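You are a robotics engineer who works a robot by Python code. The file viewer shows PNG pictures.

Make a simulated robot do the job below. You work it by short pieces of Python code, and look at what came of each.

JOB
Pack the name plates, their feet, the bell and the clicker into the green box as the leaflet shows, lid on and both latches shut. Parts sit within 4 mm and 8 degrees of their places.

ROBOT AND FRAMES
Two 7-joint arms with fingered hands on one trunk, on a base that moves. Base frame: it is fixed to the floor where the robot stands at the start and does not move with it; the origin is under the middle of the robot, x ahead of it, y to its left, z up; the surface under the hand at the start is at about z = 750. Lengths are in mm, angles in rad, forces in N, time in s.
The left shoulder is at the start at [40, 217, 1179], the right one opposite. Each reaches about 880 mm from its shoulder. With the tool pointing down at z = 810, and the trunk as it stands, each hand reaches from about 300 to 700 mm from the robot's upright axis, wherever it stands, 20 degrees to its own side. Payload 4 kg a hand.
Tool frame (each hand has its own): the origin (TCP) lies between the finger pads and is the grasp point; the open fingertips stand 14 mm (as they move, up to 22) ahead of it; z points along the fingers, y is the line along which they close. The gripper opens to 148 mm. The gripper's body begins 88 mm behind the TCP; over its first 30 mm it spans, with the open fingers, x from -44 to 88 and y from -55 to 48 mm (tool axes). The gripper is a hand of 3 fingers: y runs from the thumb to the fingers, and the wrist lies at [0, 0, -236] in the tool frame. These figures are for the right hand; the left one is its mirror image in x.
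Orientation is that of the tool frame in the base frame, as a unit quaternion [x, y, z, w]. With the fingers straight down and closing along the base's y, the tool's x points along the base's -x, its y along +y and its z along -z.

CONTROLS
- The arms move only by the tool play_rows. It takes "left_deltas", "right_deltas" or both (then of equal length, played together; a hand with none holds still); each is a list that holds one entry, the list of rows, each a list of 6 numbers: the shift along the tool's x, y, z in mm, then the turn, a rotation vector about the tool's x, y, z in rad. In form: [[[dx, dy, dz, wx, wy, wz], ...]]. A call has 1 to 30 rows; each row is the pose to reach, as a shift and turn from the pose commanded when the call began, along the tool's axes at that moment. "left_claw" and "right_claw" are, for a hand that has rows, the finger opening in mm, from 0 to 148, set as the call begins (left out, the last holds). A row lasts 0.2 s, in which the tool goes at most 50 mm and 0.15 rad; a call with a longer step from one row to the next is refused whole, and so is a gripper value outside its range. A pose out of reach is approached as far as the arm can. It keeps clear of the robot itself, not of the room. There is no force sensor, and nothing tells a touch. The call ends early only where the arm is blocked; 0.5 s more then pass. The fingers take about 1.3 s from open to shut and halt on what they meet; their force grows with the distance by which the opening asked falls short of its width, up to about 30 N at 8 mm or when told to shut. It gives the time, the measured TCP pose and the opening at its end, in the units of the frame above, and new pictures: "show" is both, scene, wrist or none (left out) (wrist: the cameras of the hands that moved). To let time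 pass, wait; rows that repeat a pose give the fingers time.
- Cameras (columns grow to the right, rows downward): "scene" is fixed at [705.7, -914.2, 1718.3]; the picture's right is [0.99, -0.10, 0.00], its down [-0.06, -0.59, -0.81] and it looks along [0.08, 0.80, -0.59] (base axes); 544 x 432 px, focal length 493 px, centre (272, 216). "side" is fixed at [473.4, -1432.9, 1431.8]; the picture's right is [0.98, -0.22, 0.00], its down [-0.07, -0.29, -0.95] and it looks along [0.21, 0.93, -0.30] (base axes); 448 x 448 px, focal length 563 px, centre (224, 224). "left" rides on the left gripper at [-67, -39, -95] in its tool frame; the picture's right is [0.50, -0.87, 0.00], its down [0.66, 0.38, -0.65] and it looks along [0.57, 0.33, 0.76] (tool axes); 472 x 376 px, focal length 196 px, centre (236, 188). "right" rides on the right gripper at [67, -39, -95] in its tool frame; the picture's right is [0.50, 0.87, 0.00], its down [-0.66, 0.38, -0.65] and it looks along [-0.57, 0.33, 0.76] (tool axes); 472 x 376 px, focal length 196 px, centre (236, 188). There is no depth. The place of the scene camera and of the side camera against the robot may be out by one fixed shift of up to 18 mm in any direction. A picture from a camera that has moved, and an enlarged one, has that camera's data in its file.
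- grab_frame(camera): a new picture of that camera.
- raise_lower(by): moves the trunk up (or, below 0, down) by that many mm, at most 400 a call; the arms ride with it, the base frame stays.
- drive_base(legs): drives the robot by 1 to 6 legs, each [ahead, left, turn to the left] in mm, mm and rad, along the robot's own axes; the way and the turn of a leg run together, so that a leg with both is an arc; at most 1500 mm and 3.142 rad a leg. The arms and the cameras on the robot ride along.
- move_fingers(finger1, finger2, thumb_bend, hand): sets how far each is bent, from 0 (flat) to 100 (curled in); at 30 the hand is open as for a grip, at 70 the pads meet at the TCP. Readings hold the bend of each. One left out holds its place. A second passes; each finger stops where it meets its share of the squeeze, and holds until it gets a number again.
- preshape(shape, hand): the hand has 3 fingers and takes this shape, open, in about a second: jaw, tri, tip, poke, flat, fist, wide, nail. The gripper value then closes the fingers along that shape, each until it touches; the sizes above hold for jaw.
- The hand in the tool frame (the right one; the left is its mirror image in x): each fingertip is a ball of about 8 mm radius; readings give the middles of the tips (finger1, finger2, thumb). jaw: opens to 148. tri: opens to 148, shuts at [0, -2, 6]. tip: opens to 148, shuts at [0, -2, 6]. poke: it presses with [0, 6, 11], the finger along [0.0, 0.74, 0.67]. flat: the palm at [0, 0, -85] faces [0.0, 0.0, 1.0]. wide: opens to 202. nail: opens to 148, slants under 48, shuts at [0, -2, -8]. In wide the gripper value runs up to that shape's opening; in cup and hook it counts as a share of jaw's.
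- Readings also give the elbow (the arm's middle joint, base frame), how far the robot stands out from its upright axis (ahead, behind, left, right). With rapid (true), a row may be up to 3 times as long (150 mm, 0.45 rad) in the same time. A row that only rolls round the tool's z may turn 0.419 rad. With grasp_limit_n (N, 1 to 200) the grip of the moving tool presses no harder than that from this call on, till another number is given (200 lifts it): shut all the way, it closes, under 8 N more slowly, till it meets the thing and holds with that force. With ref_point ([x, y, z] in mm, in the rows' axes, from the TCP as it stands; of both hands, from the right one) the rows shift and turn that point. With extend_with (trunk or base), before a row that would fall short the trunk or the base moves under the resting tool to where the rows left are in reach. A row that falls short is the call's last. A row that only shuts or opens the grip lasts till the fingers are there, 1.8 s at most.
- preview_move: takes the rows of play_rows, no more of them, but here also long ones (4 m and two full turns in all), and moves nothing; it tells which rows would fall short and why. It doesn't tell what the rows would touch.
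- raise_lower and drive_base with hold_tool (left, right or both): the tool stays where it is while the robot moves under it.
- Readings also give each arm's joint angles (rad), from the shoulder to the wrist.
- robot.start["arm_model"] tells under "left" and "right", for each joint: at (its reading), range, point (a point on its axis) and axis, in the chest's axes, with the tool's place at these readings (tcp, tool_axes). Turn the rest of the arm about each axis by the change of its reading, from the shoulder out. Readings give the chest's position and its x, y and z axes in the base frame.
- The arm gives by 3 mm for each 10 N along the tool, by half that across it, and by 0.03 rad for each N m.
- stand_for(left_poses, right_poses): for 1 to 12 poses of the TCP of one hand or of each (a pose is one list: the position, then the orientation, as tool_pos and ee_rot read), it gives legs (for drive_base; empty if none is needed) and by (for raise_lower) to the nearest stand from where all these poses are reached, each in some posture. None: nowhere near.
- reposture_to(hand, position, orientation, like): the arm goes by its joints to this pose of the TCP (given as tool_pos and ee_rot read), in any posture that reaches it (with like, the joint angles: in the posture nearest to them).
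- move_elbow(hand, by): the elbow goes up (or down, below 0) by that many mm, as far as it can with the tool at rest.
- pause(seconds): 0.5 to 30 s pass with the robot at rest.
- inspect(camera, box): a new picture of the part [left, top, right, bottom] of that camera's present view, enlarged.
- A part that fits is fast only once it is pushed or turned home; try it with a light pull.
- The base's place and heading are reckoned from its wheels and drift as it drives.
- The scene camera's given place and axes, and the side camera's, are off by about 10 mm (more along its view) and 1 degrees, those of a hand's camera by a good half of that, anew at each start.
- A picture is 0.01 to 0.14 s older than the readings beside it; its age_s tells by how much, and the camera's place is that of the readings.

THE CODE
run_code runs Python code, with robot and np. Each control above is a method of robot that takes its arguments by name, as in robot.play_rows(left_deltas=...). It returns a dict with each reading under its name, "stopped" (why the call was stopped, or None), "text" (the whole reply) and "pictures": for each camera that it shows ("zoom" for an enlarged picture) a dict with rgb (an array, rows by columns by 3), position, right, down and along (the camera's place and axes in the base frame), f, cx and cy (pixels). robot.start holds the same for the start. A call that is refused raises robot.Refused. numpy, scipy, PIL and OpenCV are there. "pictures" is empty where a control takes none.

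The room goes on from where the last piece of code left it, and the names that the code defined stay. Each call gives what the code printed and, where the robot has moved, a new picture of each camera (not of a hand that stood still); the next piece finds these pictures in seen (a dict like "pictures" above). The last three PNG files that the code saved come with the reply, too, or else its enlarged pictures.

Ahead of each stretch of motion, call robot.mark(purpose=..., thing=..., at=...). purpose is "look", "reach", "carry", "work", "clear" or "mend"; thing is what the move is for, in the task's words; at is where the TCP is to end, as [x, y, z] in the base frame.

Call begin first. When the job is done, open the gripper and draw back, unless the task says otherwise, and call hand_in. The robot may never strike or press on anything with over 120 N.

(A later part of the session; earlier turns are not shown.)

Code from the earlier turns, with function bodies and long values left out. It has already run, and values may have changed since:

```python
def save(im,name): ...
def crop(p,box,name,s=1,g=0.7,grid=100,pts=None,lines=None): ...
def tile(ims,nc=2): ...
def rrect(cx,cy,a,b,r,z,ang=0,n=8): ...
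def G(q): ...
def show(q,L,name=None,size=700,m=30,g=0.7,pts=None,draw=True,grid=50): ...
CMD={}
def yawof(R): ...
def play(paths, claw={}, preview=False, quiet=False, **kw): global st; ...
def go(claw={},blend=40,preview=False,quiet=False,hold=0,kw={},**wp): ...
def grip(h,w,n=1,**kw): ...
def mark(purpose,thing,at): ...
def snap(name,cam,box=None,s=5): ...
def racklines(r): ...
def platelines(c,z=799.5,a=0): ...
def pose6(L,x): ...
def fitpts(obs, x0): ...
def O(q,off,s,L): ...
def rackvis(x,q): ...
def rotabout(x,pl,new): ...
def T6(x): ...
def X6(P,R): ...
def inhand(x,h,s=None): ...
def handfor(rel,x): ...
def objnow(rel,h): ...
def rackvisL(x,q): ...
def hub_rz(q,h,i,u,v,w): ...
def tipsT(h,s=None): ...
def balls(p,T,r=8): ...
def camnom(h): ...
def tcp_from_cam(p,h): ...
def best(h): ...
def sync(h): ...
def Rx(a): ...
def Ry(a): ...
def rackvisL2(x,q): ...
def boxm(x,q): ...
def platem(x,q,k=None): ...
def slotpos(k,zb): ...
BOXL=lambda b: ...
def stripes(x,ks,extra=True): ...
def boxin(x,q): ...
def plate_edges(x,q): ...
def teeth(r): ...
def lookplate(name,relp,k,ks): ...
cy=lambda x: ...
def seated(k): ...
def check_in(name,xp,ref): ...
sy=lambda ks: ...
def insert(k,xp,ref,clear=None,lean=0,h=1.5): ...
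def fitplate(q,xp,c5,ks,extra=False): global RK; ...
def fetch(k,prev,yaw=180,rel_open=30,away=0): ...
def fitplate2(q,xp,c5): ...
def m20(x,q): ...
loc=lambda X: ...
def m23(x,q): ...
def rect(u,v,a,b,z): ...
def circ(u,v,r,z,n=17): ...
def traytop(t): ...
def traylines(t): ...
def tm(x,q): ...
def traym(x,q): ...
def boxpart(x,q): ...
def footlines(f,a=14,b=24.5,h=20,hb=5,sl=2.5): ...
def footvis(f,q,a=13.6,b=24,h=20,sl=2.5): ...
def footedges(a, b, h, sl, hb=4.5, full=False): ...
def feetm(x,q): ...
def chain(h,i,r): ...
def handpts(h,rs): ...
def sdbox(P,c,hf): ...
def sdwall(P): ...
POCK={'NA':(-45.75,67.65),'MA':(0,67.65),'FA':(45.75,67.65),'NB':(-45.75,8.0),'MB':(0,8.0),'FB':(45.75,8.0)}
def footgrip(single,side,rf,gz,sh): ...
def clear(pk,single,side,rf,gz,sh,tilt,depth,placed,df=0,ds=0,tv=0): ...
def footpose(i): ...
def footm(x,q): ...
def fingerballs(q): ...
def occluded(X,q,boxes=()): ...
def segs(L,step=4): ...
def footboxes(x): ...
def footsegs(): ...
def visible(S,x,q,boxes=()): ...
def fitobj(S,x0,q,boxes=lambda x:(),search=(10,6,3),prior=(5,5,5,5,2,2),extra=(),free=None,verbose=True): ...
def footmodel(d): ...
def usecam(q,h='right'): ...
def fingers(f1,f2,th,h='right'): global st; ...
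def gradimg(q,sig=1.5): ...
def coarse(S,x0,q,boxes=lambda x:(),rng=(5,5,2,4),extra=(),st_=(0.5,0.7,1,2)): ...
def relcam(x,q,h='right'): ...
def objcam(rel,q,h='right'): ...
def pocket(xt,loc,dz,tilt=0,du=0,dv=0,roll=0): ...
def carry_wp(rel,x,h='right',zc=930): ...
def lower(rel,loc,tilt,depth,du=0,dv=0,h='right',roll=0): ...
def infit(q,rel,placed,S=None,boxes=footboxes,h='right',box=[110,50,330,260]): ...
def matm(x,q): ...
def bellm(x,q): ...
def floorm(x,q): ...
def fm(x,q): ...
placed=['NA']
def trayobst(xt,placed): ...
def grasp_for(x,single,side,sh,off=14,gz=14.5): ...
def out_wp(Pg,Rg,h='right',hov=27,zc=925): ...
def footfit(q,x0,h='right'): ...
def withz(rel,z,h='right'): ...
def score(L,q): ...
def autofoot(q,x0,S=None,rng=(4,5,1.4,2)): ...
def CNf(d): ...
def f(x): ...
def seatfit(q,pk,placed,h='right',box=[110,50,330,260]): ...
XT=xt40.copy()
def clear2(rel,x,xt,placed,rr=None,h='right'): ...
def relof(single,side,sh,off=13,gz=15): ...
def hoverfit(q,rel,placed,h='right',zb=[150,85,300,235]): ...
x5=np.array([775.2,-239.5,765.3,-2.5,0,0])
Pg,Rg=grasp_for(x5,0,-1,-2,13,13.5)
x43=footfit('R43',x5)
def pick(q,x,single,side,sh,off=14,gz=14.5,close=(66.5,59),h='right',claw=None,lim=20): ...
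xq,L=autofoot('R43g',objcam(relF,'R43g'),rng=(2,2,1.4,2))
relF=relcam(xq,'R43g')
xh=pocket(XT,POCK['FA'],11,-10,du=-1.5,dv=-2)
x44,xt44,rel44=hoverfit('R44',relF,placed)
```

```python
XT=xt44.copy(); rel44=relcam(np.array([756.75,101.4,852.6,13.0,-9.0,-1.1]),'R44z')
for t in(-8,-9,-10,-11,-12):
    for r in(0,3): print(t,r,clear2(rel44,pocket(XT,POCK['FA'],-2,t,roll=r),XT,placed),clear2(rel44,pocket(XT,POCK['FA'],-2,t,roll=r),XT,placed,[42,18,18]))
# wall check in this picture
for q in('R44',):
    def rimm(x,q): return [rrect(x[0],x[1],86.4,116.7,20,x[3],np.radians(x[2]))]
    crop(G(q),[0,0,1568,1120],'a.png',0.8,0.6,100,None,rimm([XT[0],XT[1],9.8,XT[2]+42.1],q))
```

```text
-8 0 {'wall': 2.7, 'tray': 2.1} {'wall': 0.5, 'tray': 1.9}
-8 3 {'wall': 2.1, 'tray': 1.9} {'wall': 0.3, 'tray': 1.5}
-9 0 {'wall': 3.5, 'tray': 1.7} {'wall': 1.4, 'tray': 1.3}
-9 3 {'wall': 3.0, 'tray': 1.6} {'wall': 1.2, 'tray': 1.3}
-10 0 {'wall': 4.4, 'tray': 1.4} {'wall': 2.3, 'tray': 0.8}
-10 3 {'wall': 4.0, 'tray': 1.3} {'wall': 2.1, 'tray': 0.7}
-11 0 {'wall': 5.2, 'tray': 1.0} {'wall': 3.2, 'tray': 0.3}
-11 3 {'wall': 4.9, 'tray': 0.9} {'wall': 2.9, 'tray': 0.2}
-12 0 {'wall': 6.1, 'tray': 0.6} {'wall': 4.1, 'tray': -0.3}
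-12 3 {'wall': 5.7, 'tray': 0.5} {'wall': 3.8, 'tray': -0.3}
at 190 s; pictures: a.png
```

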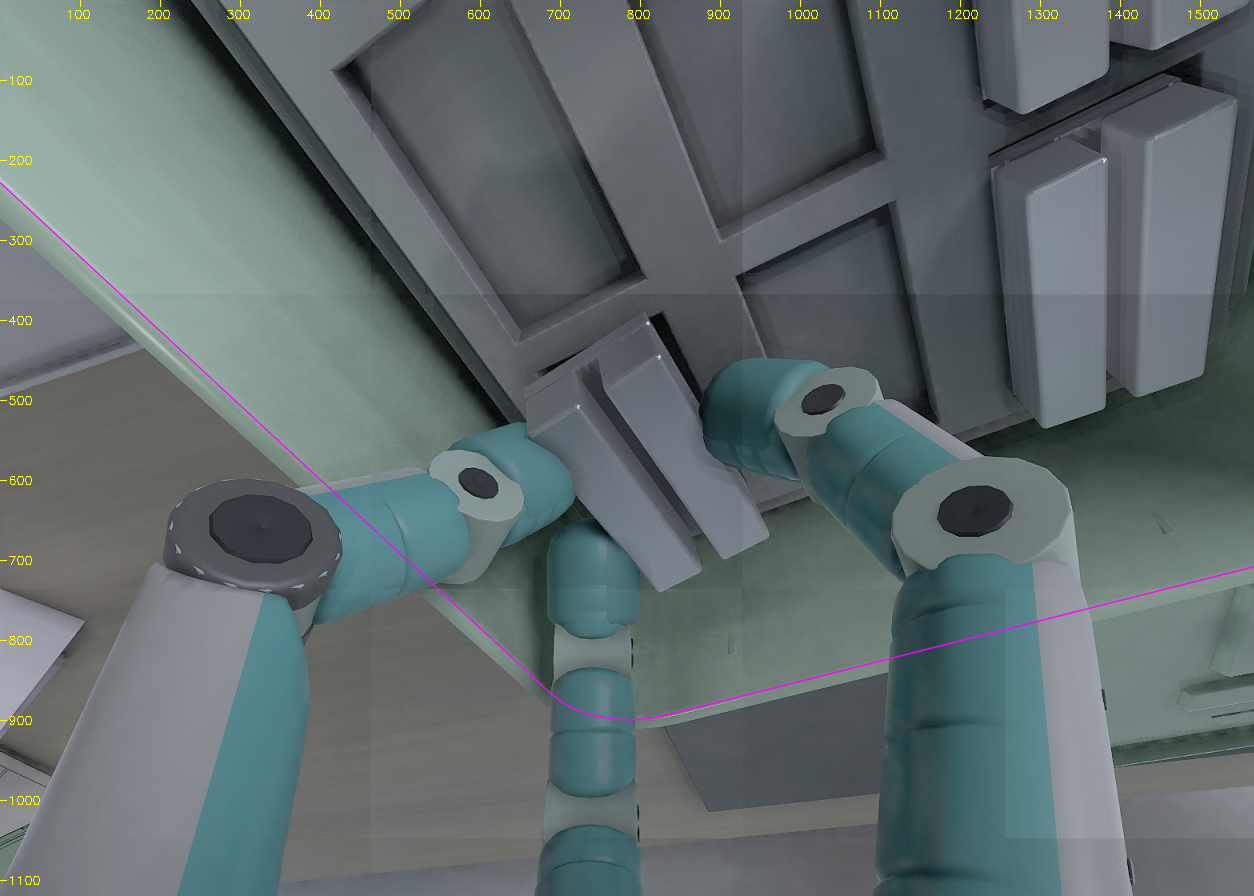

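```python
usecam('R44z'); lower(rel44,POCK['FA'],-10,1.7,0.3,0)
x45,xt45=infit('R45',rel44,placed); print('foot',x45,'want',pocket(xt45,POCK['FA'],-1.7,-10,0.3), relcam(x45,'R45')[0],rel44[0])
```

```text
9 rows
right at [769.2 109.1 860.3] yaw 128.9 z-axis [ 0.046  0.054 -0.997] off [0.2 1.3 1.4] [-0.2  0.4  0.2] open 25.5 bend [56.0, 67.0, 66.0] 
   tips [[29.1, 15.7, 6.2], [-11.6, 6.2, 6.0], [0.1, -13.3, 3.5]] q [1.473, -0.023, -1.66, 0.724, -2.059, 1.632, 1.215] elbow [ 541.9  -82.  1134.2]
t 192.3 stopped None chest z 1172.4
fit [758.39 108.18 840.76  10.06  -8.81  -0.17] [('R45', 278, 316, 0.5)]
fit [ 724.5    33.6   841.96 -170.16] [('R45', 745, 8413, 0.39)]
foot [758.4 108.2 840.8  10.1  -8.8  -0.2] want [758.3 108.1 840.3   9.8 -10.    0. ] [10.2  7.3 19. ] [10.   7.2 19. ]
at 192 s; pictures: scene, right, side, a.png
```

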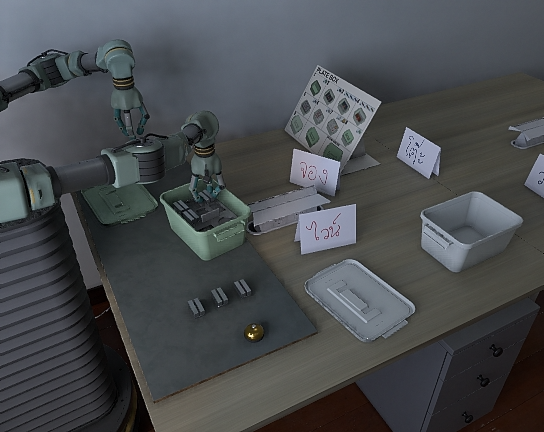

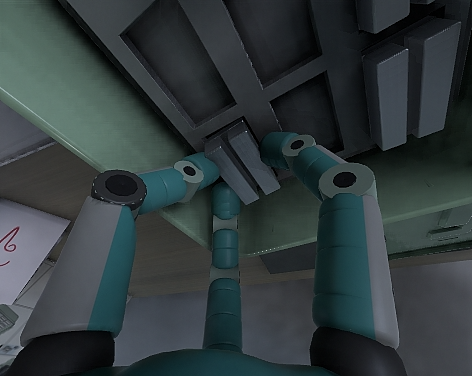

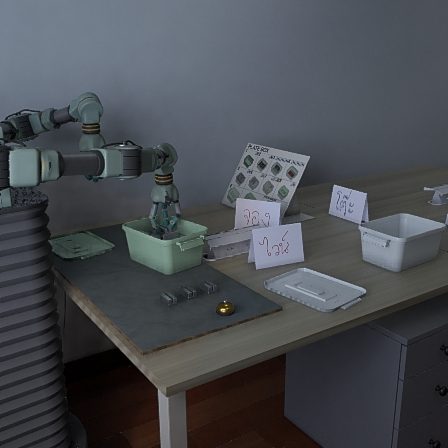

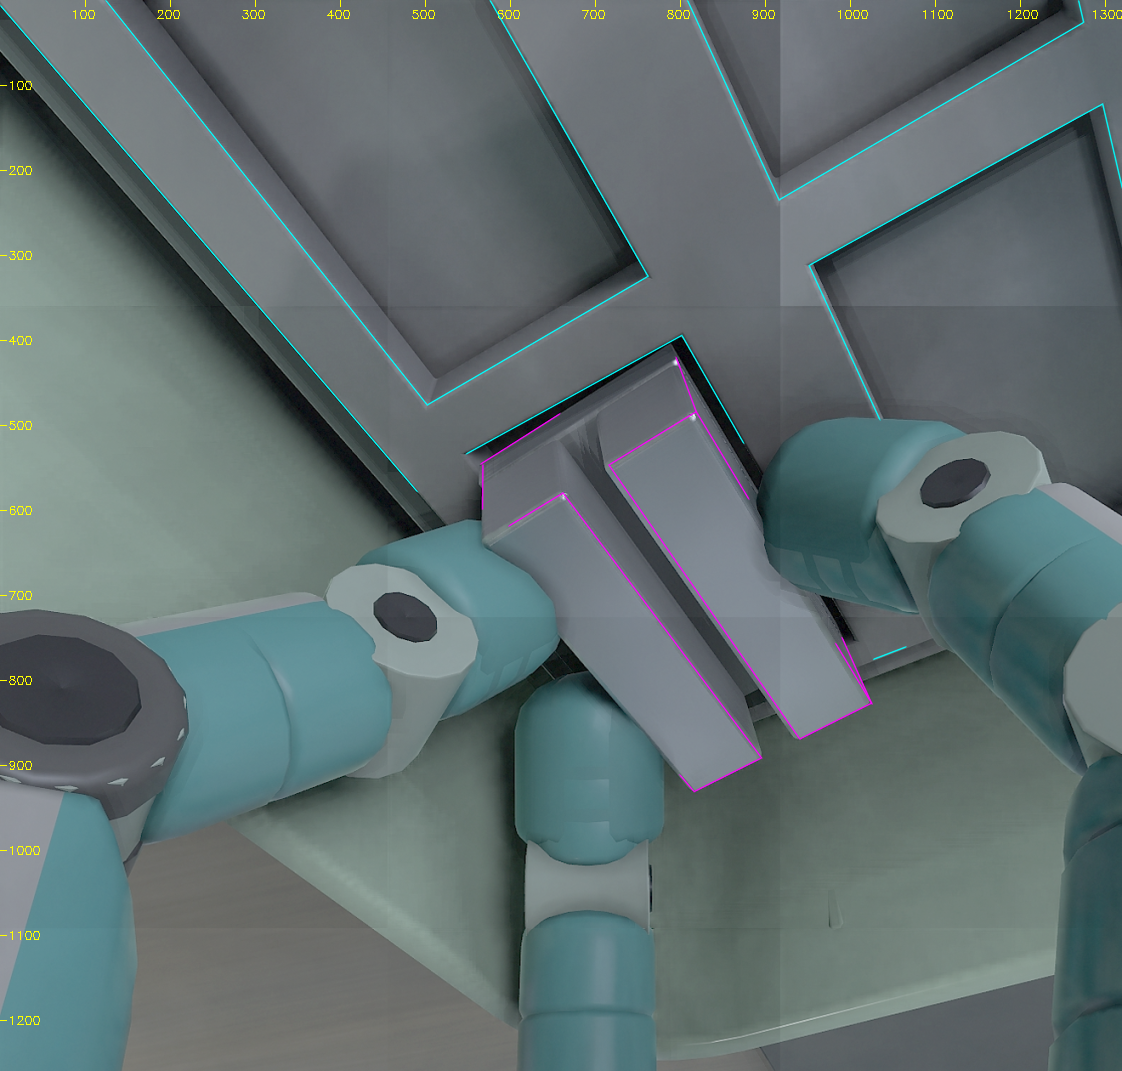

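```python
mark('clear','foot',CMD['right'][0]); XT=xt45.copy()
fingers(51.5,63.5,63.5)
x46,xt46=seatfit('R46','FA',placed); placed.append('FA'); XT=xt46.copy()
```

```text
bend [51.0, 64.0, 64.0] r [42.8 19.4 15.5] z [7.2, 7.1, 4.8] open 37.4 t 193.6
fit [ 724.33   34.34  841.79 -169.98] [('R46', 805, 8266, 0.32)]
fit [755.86 107.16 839.68  10.36  -0.62  -0.12] [('R46', 251, 337, 0.35)]
foot minus place [-1.7 -1.8  2.5  0.3 -0.6 -0.1]
at 194 s; pictures: scene, right, side, a.png
```

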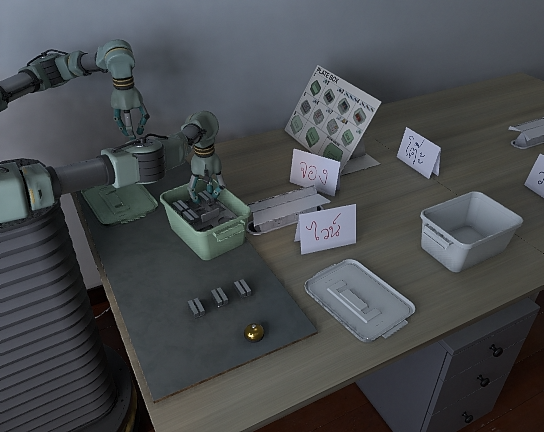

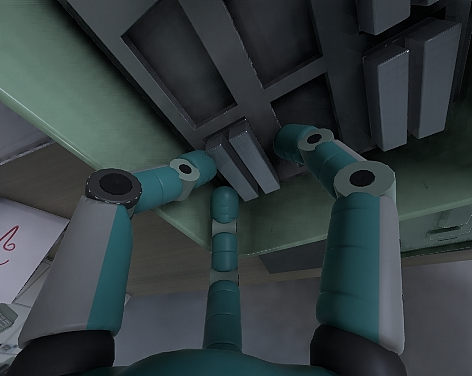

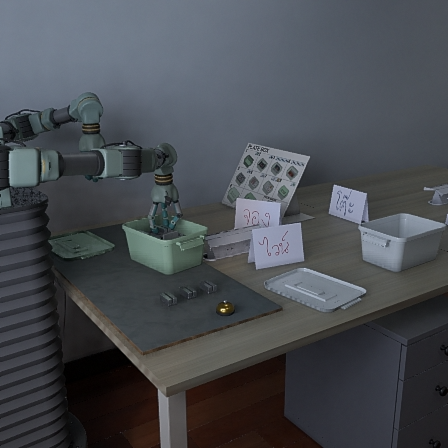

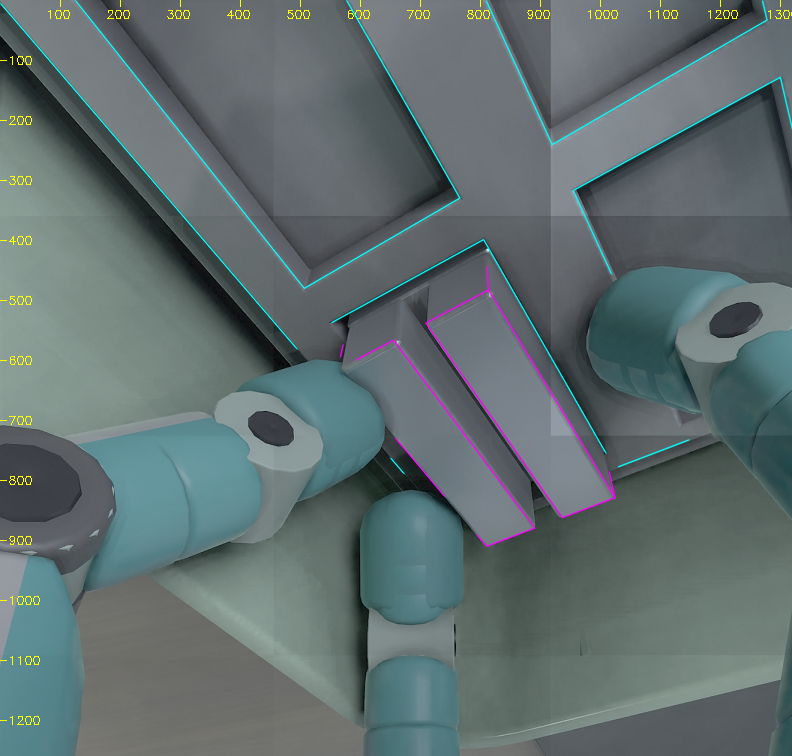

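```python
x4_=np.array([714.5,-238,765,0.2,0,0]); Pg,Rg=grasp_for(x4_,0,-1,0,11.5,14)
wp=out_wp(Pg,Rg,hov=30); wp[0]=(wp[0][0]+[1,0,0],*wp[0][1:])
mark('reach','foot',Pg); go(right=wp,blend=[6,26,50,20])
x47=footfit('R47',x4_)
```

```text
14 rows
right at [ 724.3 -240.1  817.3] yaw 120.5 z-axis [-0.002 -0.002 -1.   ] off [-1.7 -2.1  2.3] [-0.1  0.1  0.3] open 40.7 bend [51.0, 63.0, 63.0] 
   tips [[38.4, 21.3, 5.5], [-18.2, 9.7, 6.5], [-0.5, -21.1, 6.1]] q [1.445, 0.763, -1.71, 1.26, -2.061, 1.581, 1.138] elbow [ 476.6 -359.  1123.9]
t 197.2 stopped None chest z 1162.7
fit [ 714.38 -239.05  765.21    0.28] [('R47', 387, 463, 0.67)]
at 197 s; pictures: scene, right, side, a.png
```

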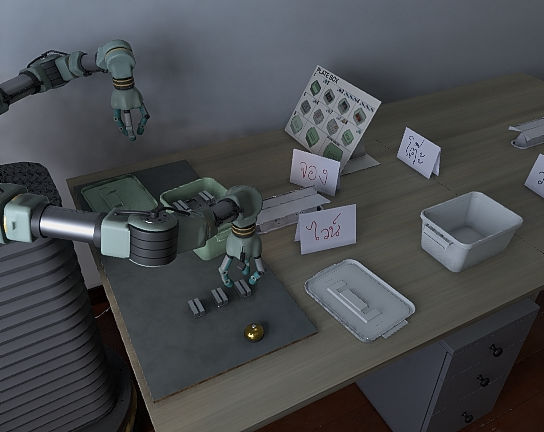

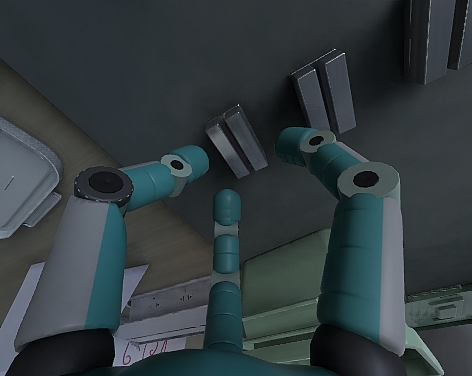

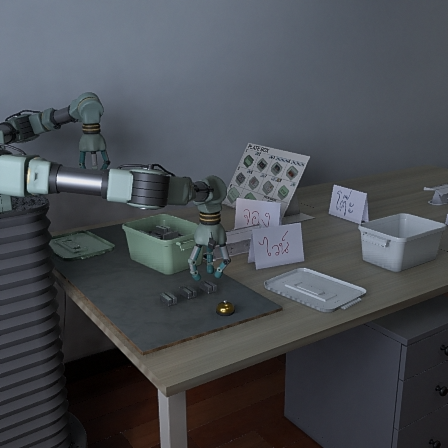

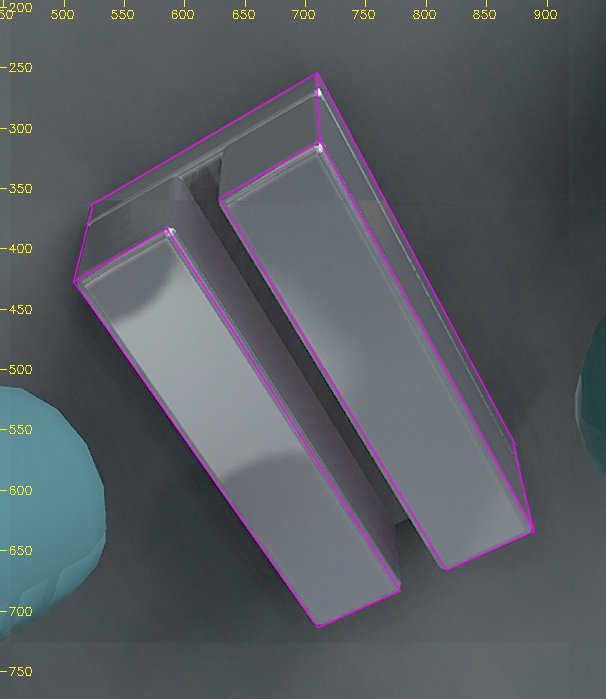

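```python
relF=pick('R47',x47-[0,0,0.5,0,0,0],0,-1,0,off=11.5,gz=14.3,claw=62,close=(65,59.5),lim=16)
xq,L=autofoot('R47g',objcam(relF,'R47g'),rng=(2,2,1.4,2)); relF=relcam(xq,'R47g'); print(relF[0])
for t in(-7,-9,-11): print(t,clear2(relF,pocket(XT,POCK['FB'],-2.,t),XT,placed))
show('R47g',L,'a.png',700,80,0.6)
```

```text
bend [56.0, 66.0, 67.0] r [32.9 16.1 11.4] z [6.2, 5.4, 4.2] open 25.5 t 200.7
fit [ 715.32 -237.29  763.48   -3.84   -4.31   -0.19] [('R47g', 383, 418, 0.67)]
in hand [12.4  5.2 18.3]
  2.516 [ 715.3 -238.2  764.8   -4.7   -6.3   -2.3]
  2.485 [ 715.4 -237.5  763.9   -4.4   -5.5   -0.3]
  2.312 [ 715.1 -238.   764.5   -3.8   -4.2   -2.4]
[12.8  4.5 17. ]
-7 {'wall': -1.2, 'tray': 0.3, 'FA': 5.8}
-9 {'wall': 0.7, 'tray': -0.4, 'FA': 5.6}
-11 {'wall': 2.4, 'tray': -1.1, 'FA': 5.5}
at 201 s; pictures: scene, right, side, a.png
```

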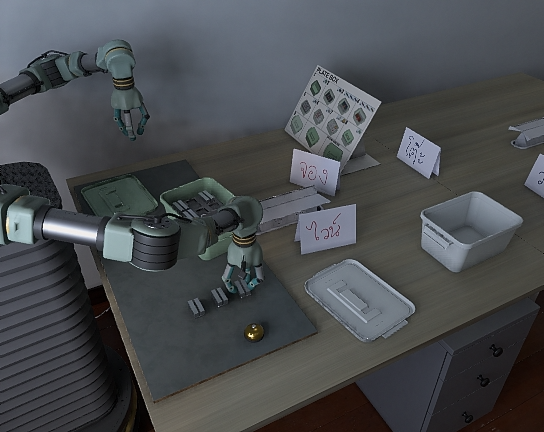

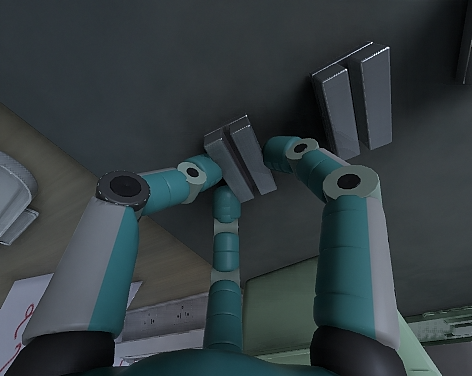

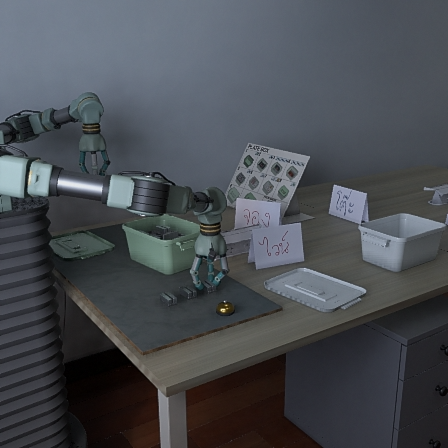

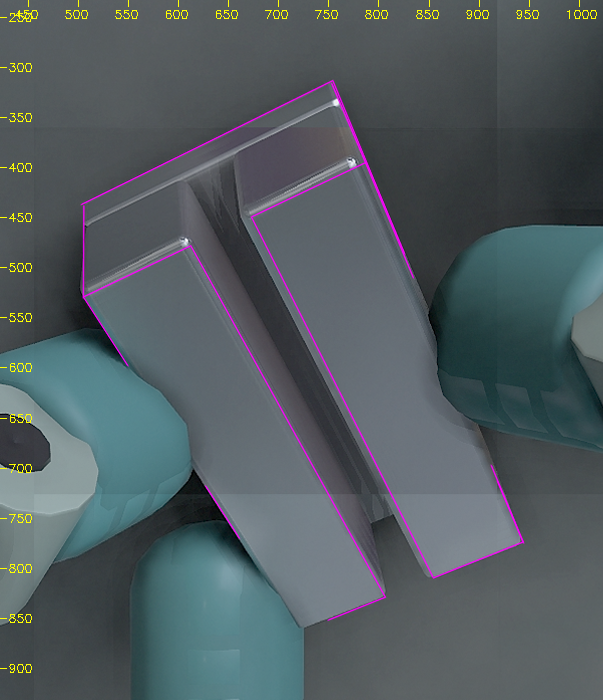

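```python
relF=withz(relF,18)
xh=pocket(XT,POCK['FB'],12,-10.5,du=-1,dv=0); mark('carry','foot',handfor(relF,pocket(XT,POCK['FB'],-1.5,-10))[0])
go(right=carry_wp(relF,xh),blend=[22,50,28,8])
x48,xt48,rel48=hoverfit('R48',relF,placed); print('foot',x48,'want',pocket(xt48,POCK['FB'],10,-10))
for t in(-8,-9,-10,-11): print(t,clear2(rel48,pocket(xt48,POCK['FB'],-1.5,t),xt48,placed),clear2(rel48,pocket(xt48,POCK['FB'],-1.5,t),xt48,placed,[42,19,19]))
```

```text
15 rows
right at [776.8  51.8 874.7] yaw 135.0 z-axis [ 0.07   0.055 -0.996] off [-0.9 -2.6  1.8] [-0.   0.2 -0.5] open 25.7 bend [58.0, 65.0, 65.0] 
   tips [[28.4, 13.9, 5.6], [-15.2, 8.0, 5.0], [-0.2, -14.6, 6.1]] q [1.525, 0.145, -1.667, 0.918, -2.053, 1.634, 1.131] elbow [ 549.  -145.4 1142.2]
t 205.2 stopped None chest z 1162.1
  1.614 [768.1  43.4 859.3   6.7  -7.1  -8.2]
  1.582 [768.1  44.3 858.2   6.8  -6.9  -6.3]
  1.530 [768.5  45.6 856.5   6.9  -7.7  -3.3]
fit [ 722.66   34.91  842.29 -170.12] [('R48', 451, 2302, 0.38)]
in hand [15.2 -0.2 15.3] was [12.3  4.9 18. ] turn [5.  7.6 3.4]
foot [768.1  43.4 859.3   6.7  -7.1  -8.2] want [766.4  50.6 852.3   9.9 -10.    0. ]
-8 {'wall': -0.7, 'tray': -1.5, 'FA': 2.5} {'wall': -2.9, 'tray': -2.8, 'FA': 1.5}
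-9 {'wall': 0.1, 'tray': -1.9, 'FA': 2.5} {'wall': -2.1, 'tray': -3.3, 'FA': 1.5}
-10 {'wall': 1.0, 'tray': -2.2, 'FA': 2.5} {'wall': -1.2, 'tray': -3.8, 'FA': 1.6}
-11 {'wall': 1.9, 'tray': -2.6, 'FA': 2.6} {'wall': -0.3, 'tray': -4.4, 'FA': 1.6}
at 205 s; pictures: scene, right, side, a.png
```

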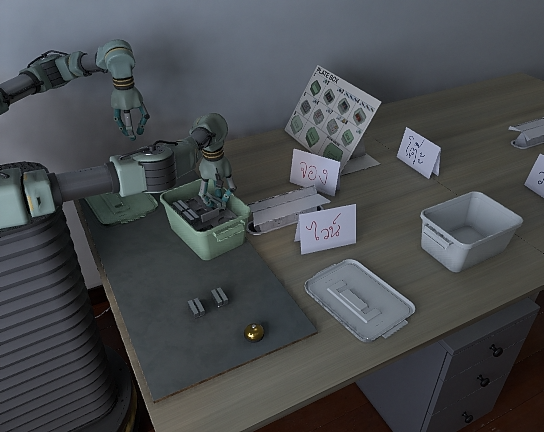

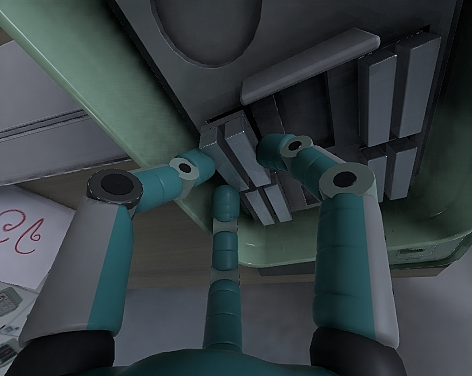

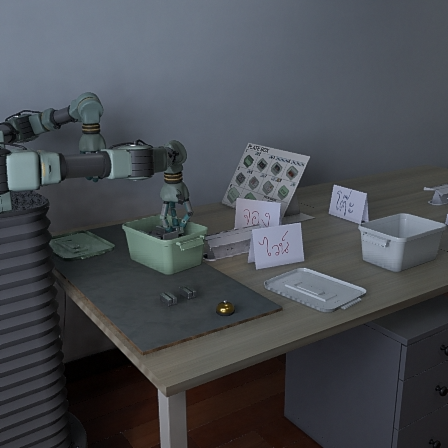

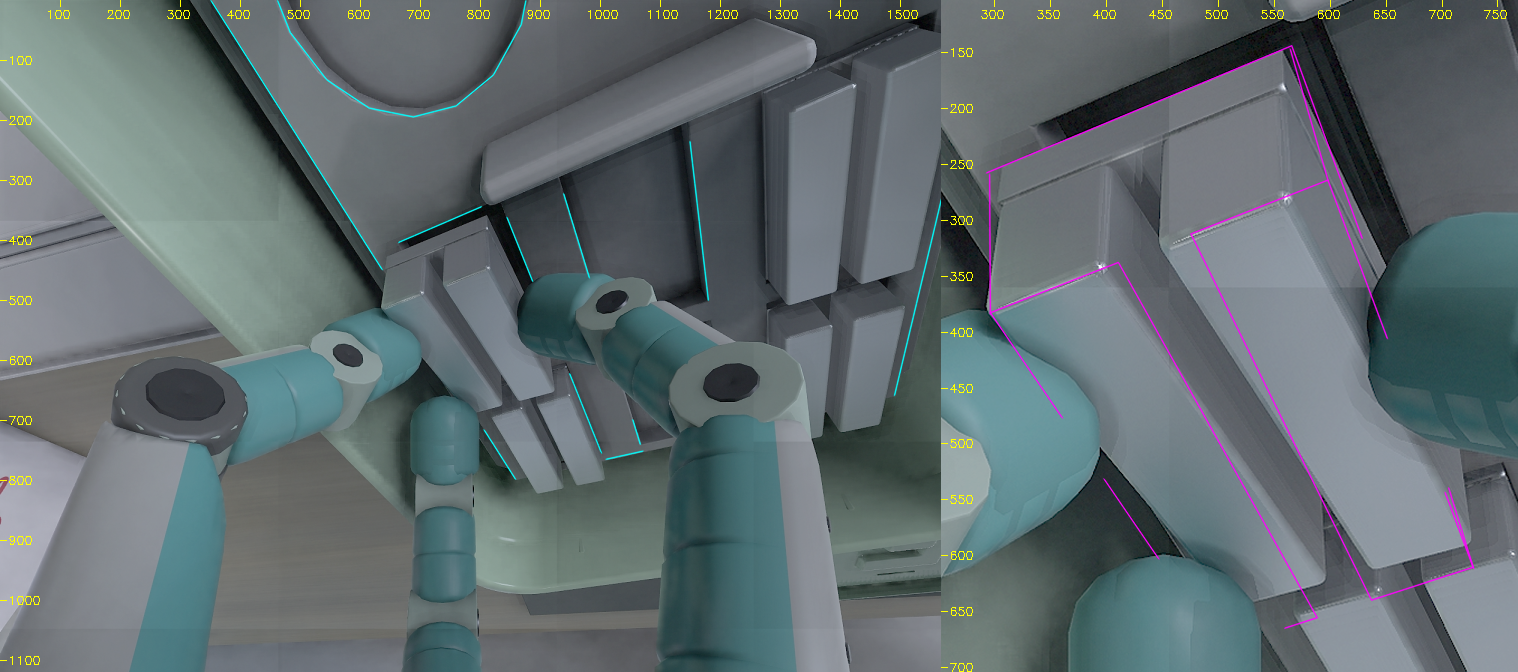

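```python
CN=CNf([13.7,24.4,18.5,2.7,13.8,24.8])
uv=[(991,313),(1103,268),(1166,246),(1289,197),(1256,603),(1326,582),(1378,569),(1471,544),(1003,166),(1282,51)]
xp_=fitpts([('R48z',c,(u[0]-941)/1.12+253.6,u[1]/1.12+103.6) for c,u in zip(CN,uv)],x48)
xq,L=fitobj(footsegs(),xp_,'R48z',footboxes,search=(4,3)); rel48=relcam(0.5*(xq+xp_),'R48z'); print(rel48[0])
p,r=T6(xq); print('tips in foot frame',(tipsT('right')-p)@r)
snap('S48','scene',[185,170,250,230],6); snap('D48','side',[145,195,205,245],6)
save(tile([show('R48z',L,None,600,40,0.5),show('S48',pose6(footedges(13.7,24.5,18.5,2.7),xq+[0,2,0,0,0,0]),None,600,60,0.55),show('D48',pose6(footedges(13.7,24.5,18.5,2.7),xq+[0,2,0,0,0,0]),None,600,60,0.55)],3),'a.png')
```

```text
pose [767.5  46.8 851.1  10.3   1.1  -9.8] res [ -2.  -1.   0.   0.  -3.  -0.   1.   0. -19.   3.   1.  -1.  -3.  -0.   3.  -2.   2.   1.   0.  -0.]
fit [767.45  45.39 853.05   9.89   0.7  -10.17] [('R48z', 350, 371, 0.53)]
[14.4  2.1 22.6]
tips in foot frame [[-20.5  -2.3  12.9]
 [ 18.3  16.7  21.4]
 [ 19.2  -9.6  14.5]]
at 205 s; pictures: a.png
```

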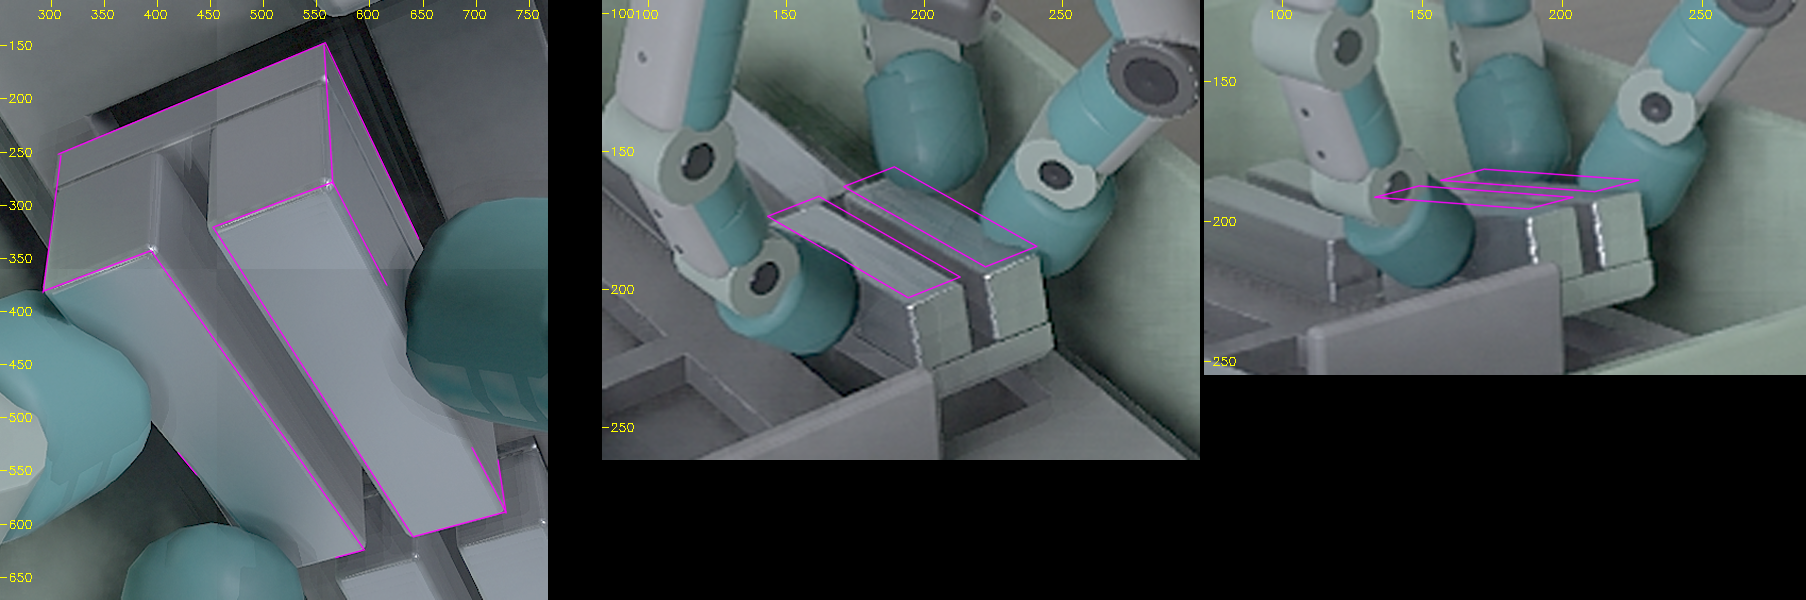

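```python
xm=0.75*xq+0.25*xp_; rel48=relcam(xm,'R48z'); XT=xt48.copy()
for t in(0,-2,-4):
    for r in(0,-3): 
        x=pocket(XT,POCK['FB'],-2,t,roll=r); print(t,r,clear2(rel48,x,XT,placed),clear2(rel48,x,XT,placed,[42,20,20]),handfor(rel48,x)[1][:,2])
```

```text
0 0 {'wall': 1.8, 'tray': 4.5} {'wall': -0.8, 'tray': 3.4} [ 0.1  0.2 -1. ]
0 -3 {'wall': 2.2, 'tray': 4.5} {'wall': -0.4, 'tray': 3.3, 'FA': 7.6} [ 0.1  0.2 -1. ]
-2 0 {'wall': 3.6, 'tray': 3.8} {'wall': 1.0, 'tray': 2.3} [ 0.1  0.2 -1. ]
-2 -3 {'wall': 4.0, 'tray': 3.8} {'wall': 1.2, 'tray': 2.3, 'FA': 7.6} [ 0.1  0.2 -1. ]
-4 0 {'wall': 5.4, 'tray': 3.1} {'wall': 2.2, 'tray': 1.2} [ 0.1  0.2 -1. ]
-4 -3 {'wall': 5.7, 'tray': 3.0} {'wall': 2.5, 'tray': 1.2, 'FA': 7.6} [ 0.1  0.2 -1. ]
at 205 s; pictures: none, as the robot has not moved
```

```python
def lower(rel,loc,tilt,depth,du=0,dv=0,h='right',roll=0,v=(5,3.5)):
    A=handfor(rel,pocket(XT,loc,5,tilt,du,dv,roll)); B=handfor(rel,pocket(XT,loc,-depth,tilt,du,dv,roll))
    go(**{h:[(*A,v[0]),(*B,v[1])]},blend=0)
usecam('R48z'); lower(rel48,POCK['FB'],-4,2.5,0,-0.3,roll=-1,v=(7,3.5))
x49,xt49=infit('R49',rel48,placed); print('foot',x49,'want',pocket(xt49,POCK['FB'],-2.5,-4), relcam(x49,'R49')[0],rel48[0])
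```

```text
11 rows
right at [775.6  53.6 865.5] yaw 135.5 z-axis [ 0.124  0.222 -0.967] off [ 0.5 -0.3  0.9] [-0.3  0.   0.1] open 25.7 bend [58.0, 65.0, 65.0] 
   tips [[28.4, 13.9, 5.6], [-15.2, 8.0, 5.0], [-0.2, -14.6, 6.1]] q [1.447, 0.279, -1.559, 1.098, -2.047, 1.471, 1.232] elbow [ 543.1 -196.4 1119.9]
t 207.7 stopped None chest z 1162.1
fit [767.79  48.83 839.26   9.85  -3.49  -2.27] [('R49', 208, 269, 0.65)]
fit [ 723.77   33.5   841.15 -170.  ] [('R49', 309, 4733, 0.34)]
foot [767.8  48.8 839.3   9.9  -3.5  -2.3] want [767.4  49.3 838.7  10.   -4.    0. ] [14.6  1.7 22.2] [14.6  1.9 22.1]
at 208 s; pictures: scene, right, side, a.png
```

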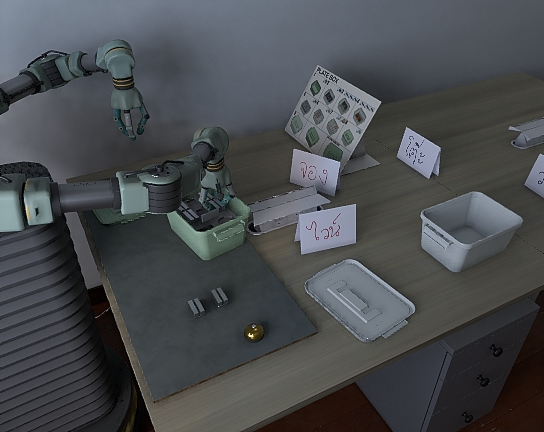

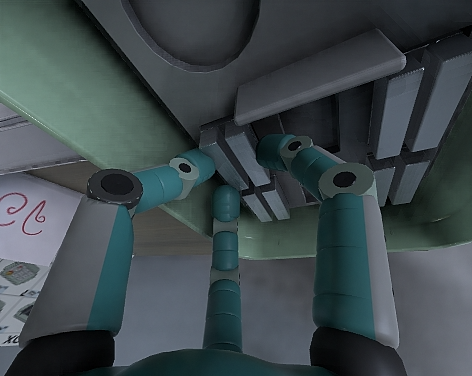

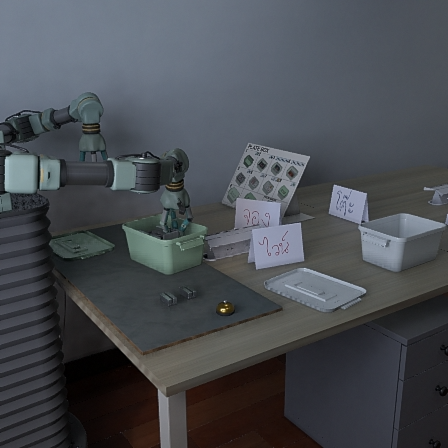

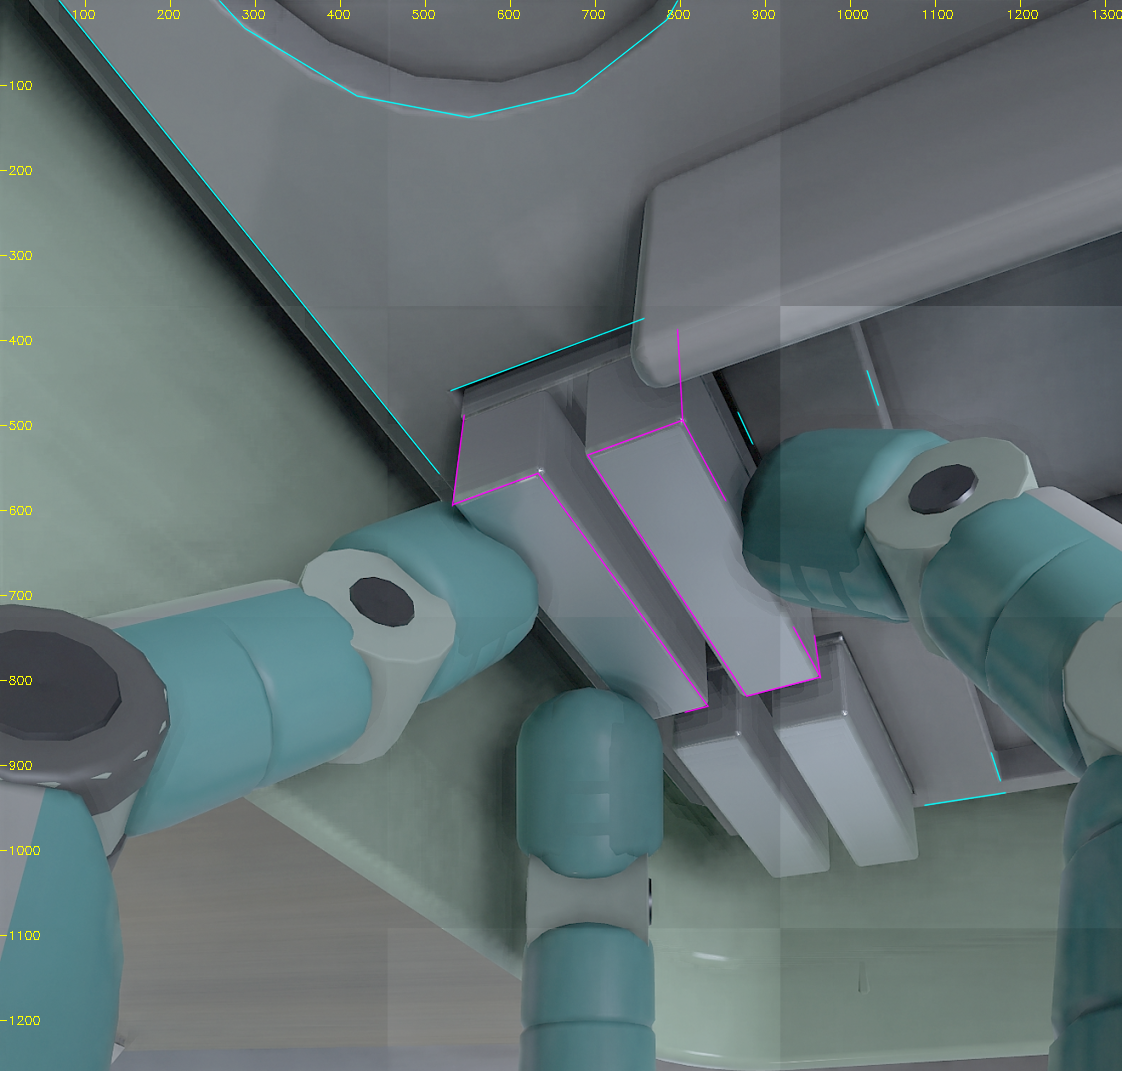

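```python
mark('clear','foot',CMD['right'][0]); XT=xt49.copy()
fingers(52.5,63,63)
x50,xt50=seatfit('R50','FB',placed); placed.append('FB')
for pk,sh in[('MA',-2),('MB',5)]:
  for t in(-1,-3,-5):
    rl=relof(2,1,sh,13,15); x=pocket(XT,POCK[pk],-0.5,t); print(pk,t,clear2(rl,x,XT,placed,[14.5,14.5,33]),clear2(rl,x,XT,placed,[20,20,36]))
```

```text
bend [52.0, 63.0, 64.0] r [40.2 20.4 20.9] z [5.8, 6.4, 6.1] open 39.7 t 208.7
fit [ 723.76   33.57  841.43 -170.02] [('R50', 445, 4904, 0.33)]
fit [766.69  47.2  838.71   8.5   -0.11   0.08] [('R50', 274, 325, 0.53)]
foot minus place [-0.7 -2.2  1.9 -1.5 -0.1  0.1]
MA -1 {'tray': 5.8, 'NA': 1.9, 'FA': 1.3} {'wall': 6.4, 'tray': 5.8, 'NA': -0.6, 'NB': 4.4, 'FA': -0.7}
MA -3 {'tray': 5.1, 'NA': 0.9, 'NB': 7.3, 'FA': 2.4} {'wall': 6.0, 'tray': 5.0, 'NA': -1.5, 'NB': 3.5, 'FA': 0.3}
MA -5 {'tray': 4.4, 'NA': -0.1, 'NB': 6.4, 'FA': 3.5} {'wall': 5.5, 'tray': 4.1, 'NA': -2.6, 'NB': 2.5, 'FA': 1.4}
MB -1 {'tray': 5.8, 'handle': 5.1, 'NA': 6.5, 'NB': 1.9, 'FB': 1.3} {'tray': 5.8, 'handle': 0.7, 'NA': 2.6, 'NB': -0.6, 'FB': -0.7}
MB -3 {'tray': 5.1, 'handle': 4.7, 'NA': 5.5, 'NB': 0.9, 'FB': 2.4} {'tray': 5.0, 'handle': 0.6, 'NA': 1.6, 'NB': -1.5, 'FB': 0.3}
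MB -5 {'tray': 4.4, 'handle': 4.3, 'NA': 4.5, 'NB': -0.1, 'FB': 3.5} {'tray': 4.1, 'handle': 0.7, 'NA': 0.6, 'NB': -2.6, 'FB': 1.4}
at 209 s; pictures: scene, right, side, a.png
```

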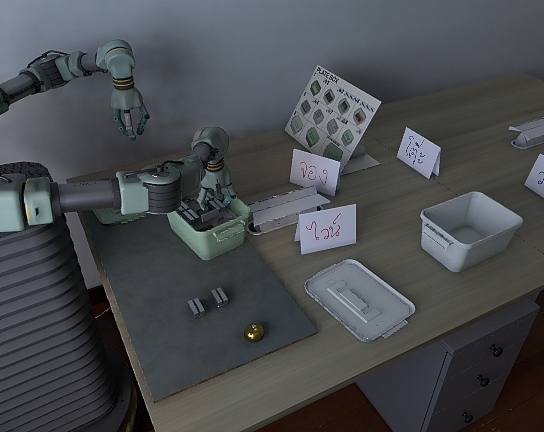

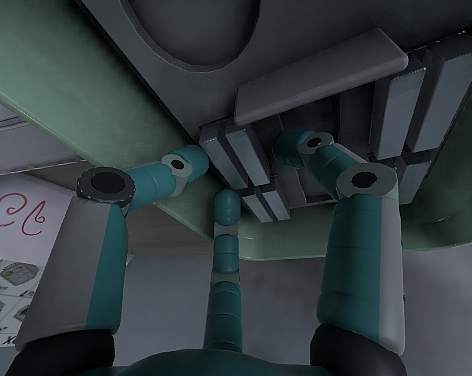

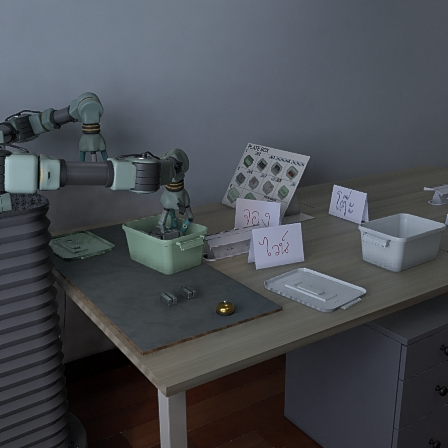

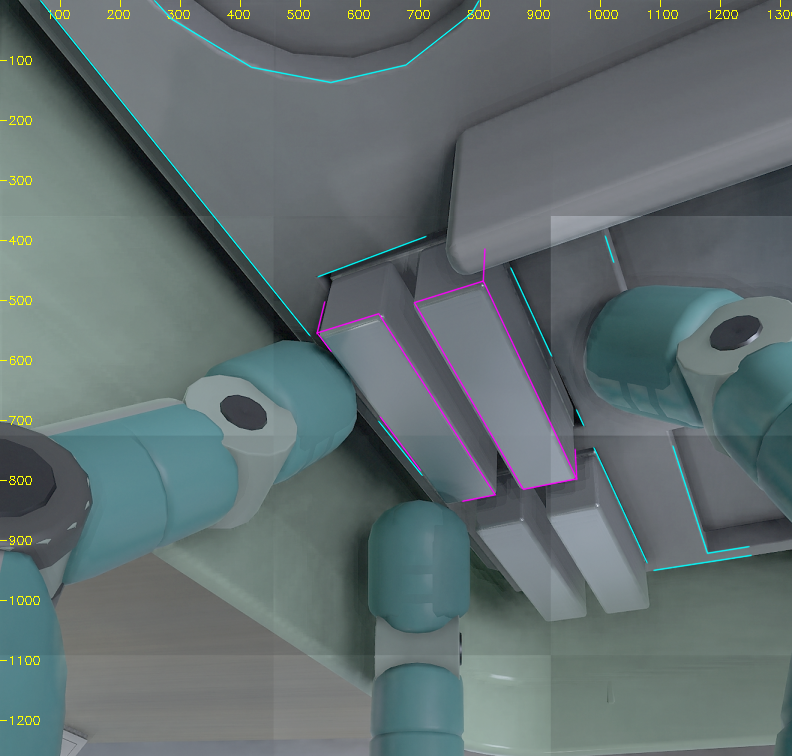

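```python
XT=0.5*(xt48+xt50)
x3_=np.array([645.5,-237.5,764,0,0,0]); Pg,Rg=grasp_for(x3_,2,1,-2,13,15)
mark('reach','foot',Pg); go(right=out_wp(Pg,Rg,hov=30),blend=[6,26,50,20])
x51=footfit('R51',x3_)
```

```text
14 rows
right at [ 635.2 -241.3  814.4] yaw -179.6 z-axis [-0.002 -0.004 -1.   ] off [ 2.7 -1.8 -0.6] [-0.2  0.1  0.4] open 39.8 bend [52.0, 63.0, 63.0] 
   tips [[35.9, 21.3, 5.9], [-17.9, 9.8, 6.4], [0.5, -20.9, 6.1]] q [1.506, 0.962, -1.84, 1.707, -2.091, 1.496, 0.384] elbow [ 427.9 -413.5 1141.6]
t 212.7 stopped None chest z 1162.9
fit [ 647.5  -239.94  765.29    0.04] [('R51', 297, 317, 0.46)]
at 213 s; pictures: scene, right, side, a.png
```

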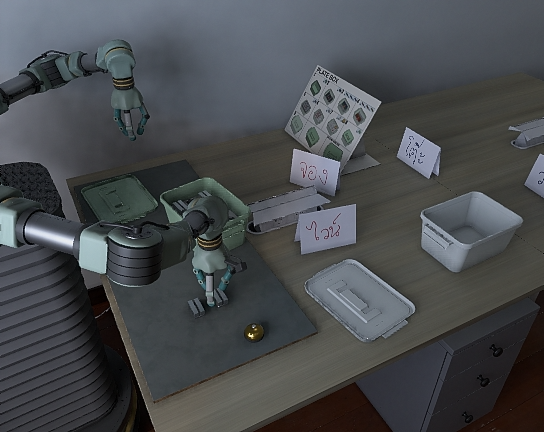

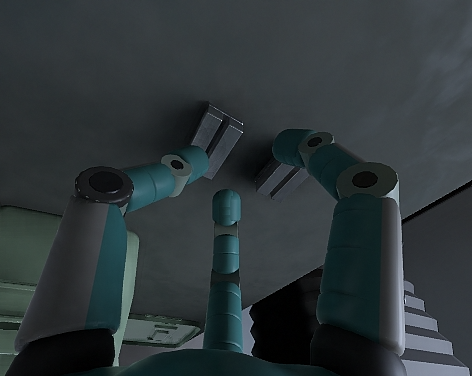

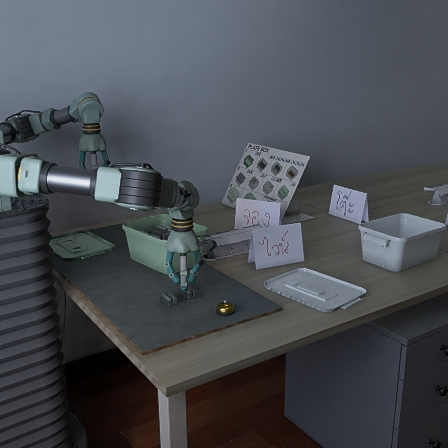

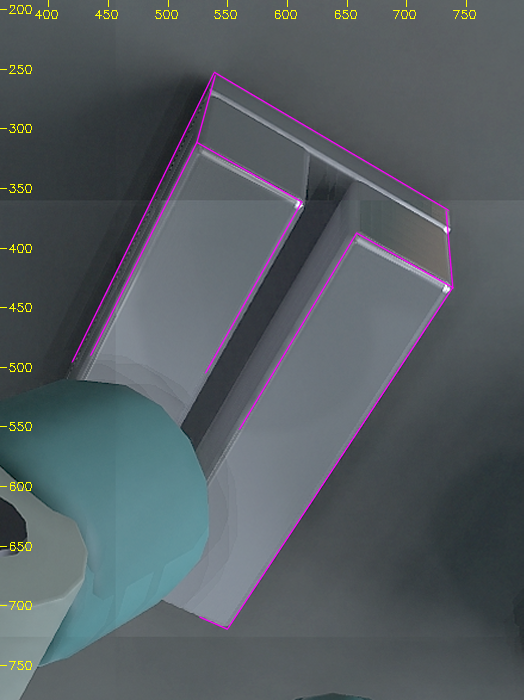

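```python
x=x51+[-0.2,0.5,-0.8,0,0,0]
relF=pick('R51',x,2,1,-1,off=12.5,gz=14.8,claw=62,close=(66.5,58.5),lim=16)
xq,L=autofoot('R51g',objcam(relF,'R51g'),rng=(2,2,1.4,2)); relF=relcam(xq,'R51g'); print(relF[0])
p,r=T6(xq); print('tips in foot frame',(tipsT('right')-p)@r)
show('R51g',L,'a.png',700,80,0.6)
```

```text
bend [64.0, 65.0, 58.0] r [18.1 18.2 31.2] z [6.7, 6.1, 5.8] open 28.9 t 215.5
fit [ 644.46 -237.44  763.76   -0.32   -1.39   -0.07] [('R51g', 358, 377, 0.44)]
in hand [ -0.2 -10.3  22. ]
  2.662 [ 644.4 -237.8  764.5   -0.1    0.9   -0.3]
  2.378 [ 644.2 -237.   764.4    1.3    0.1   -7. ]
  2.344 [ 644.2 -236.1  762.3   -0.5   -0.6    5.5]
[  0.2 -10.3  21.2]
tips in foot frame [[-20.1 -16.6  15.2]
 [-20.7  13.7  15.8]
 [ 20.8  -1.7  16.7]]
at 216 s; pictures: scene, right, side, a.png
```

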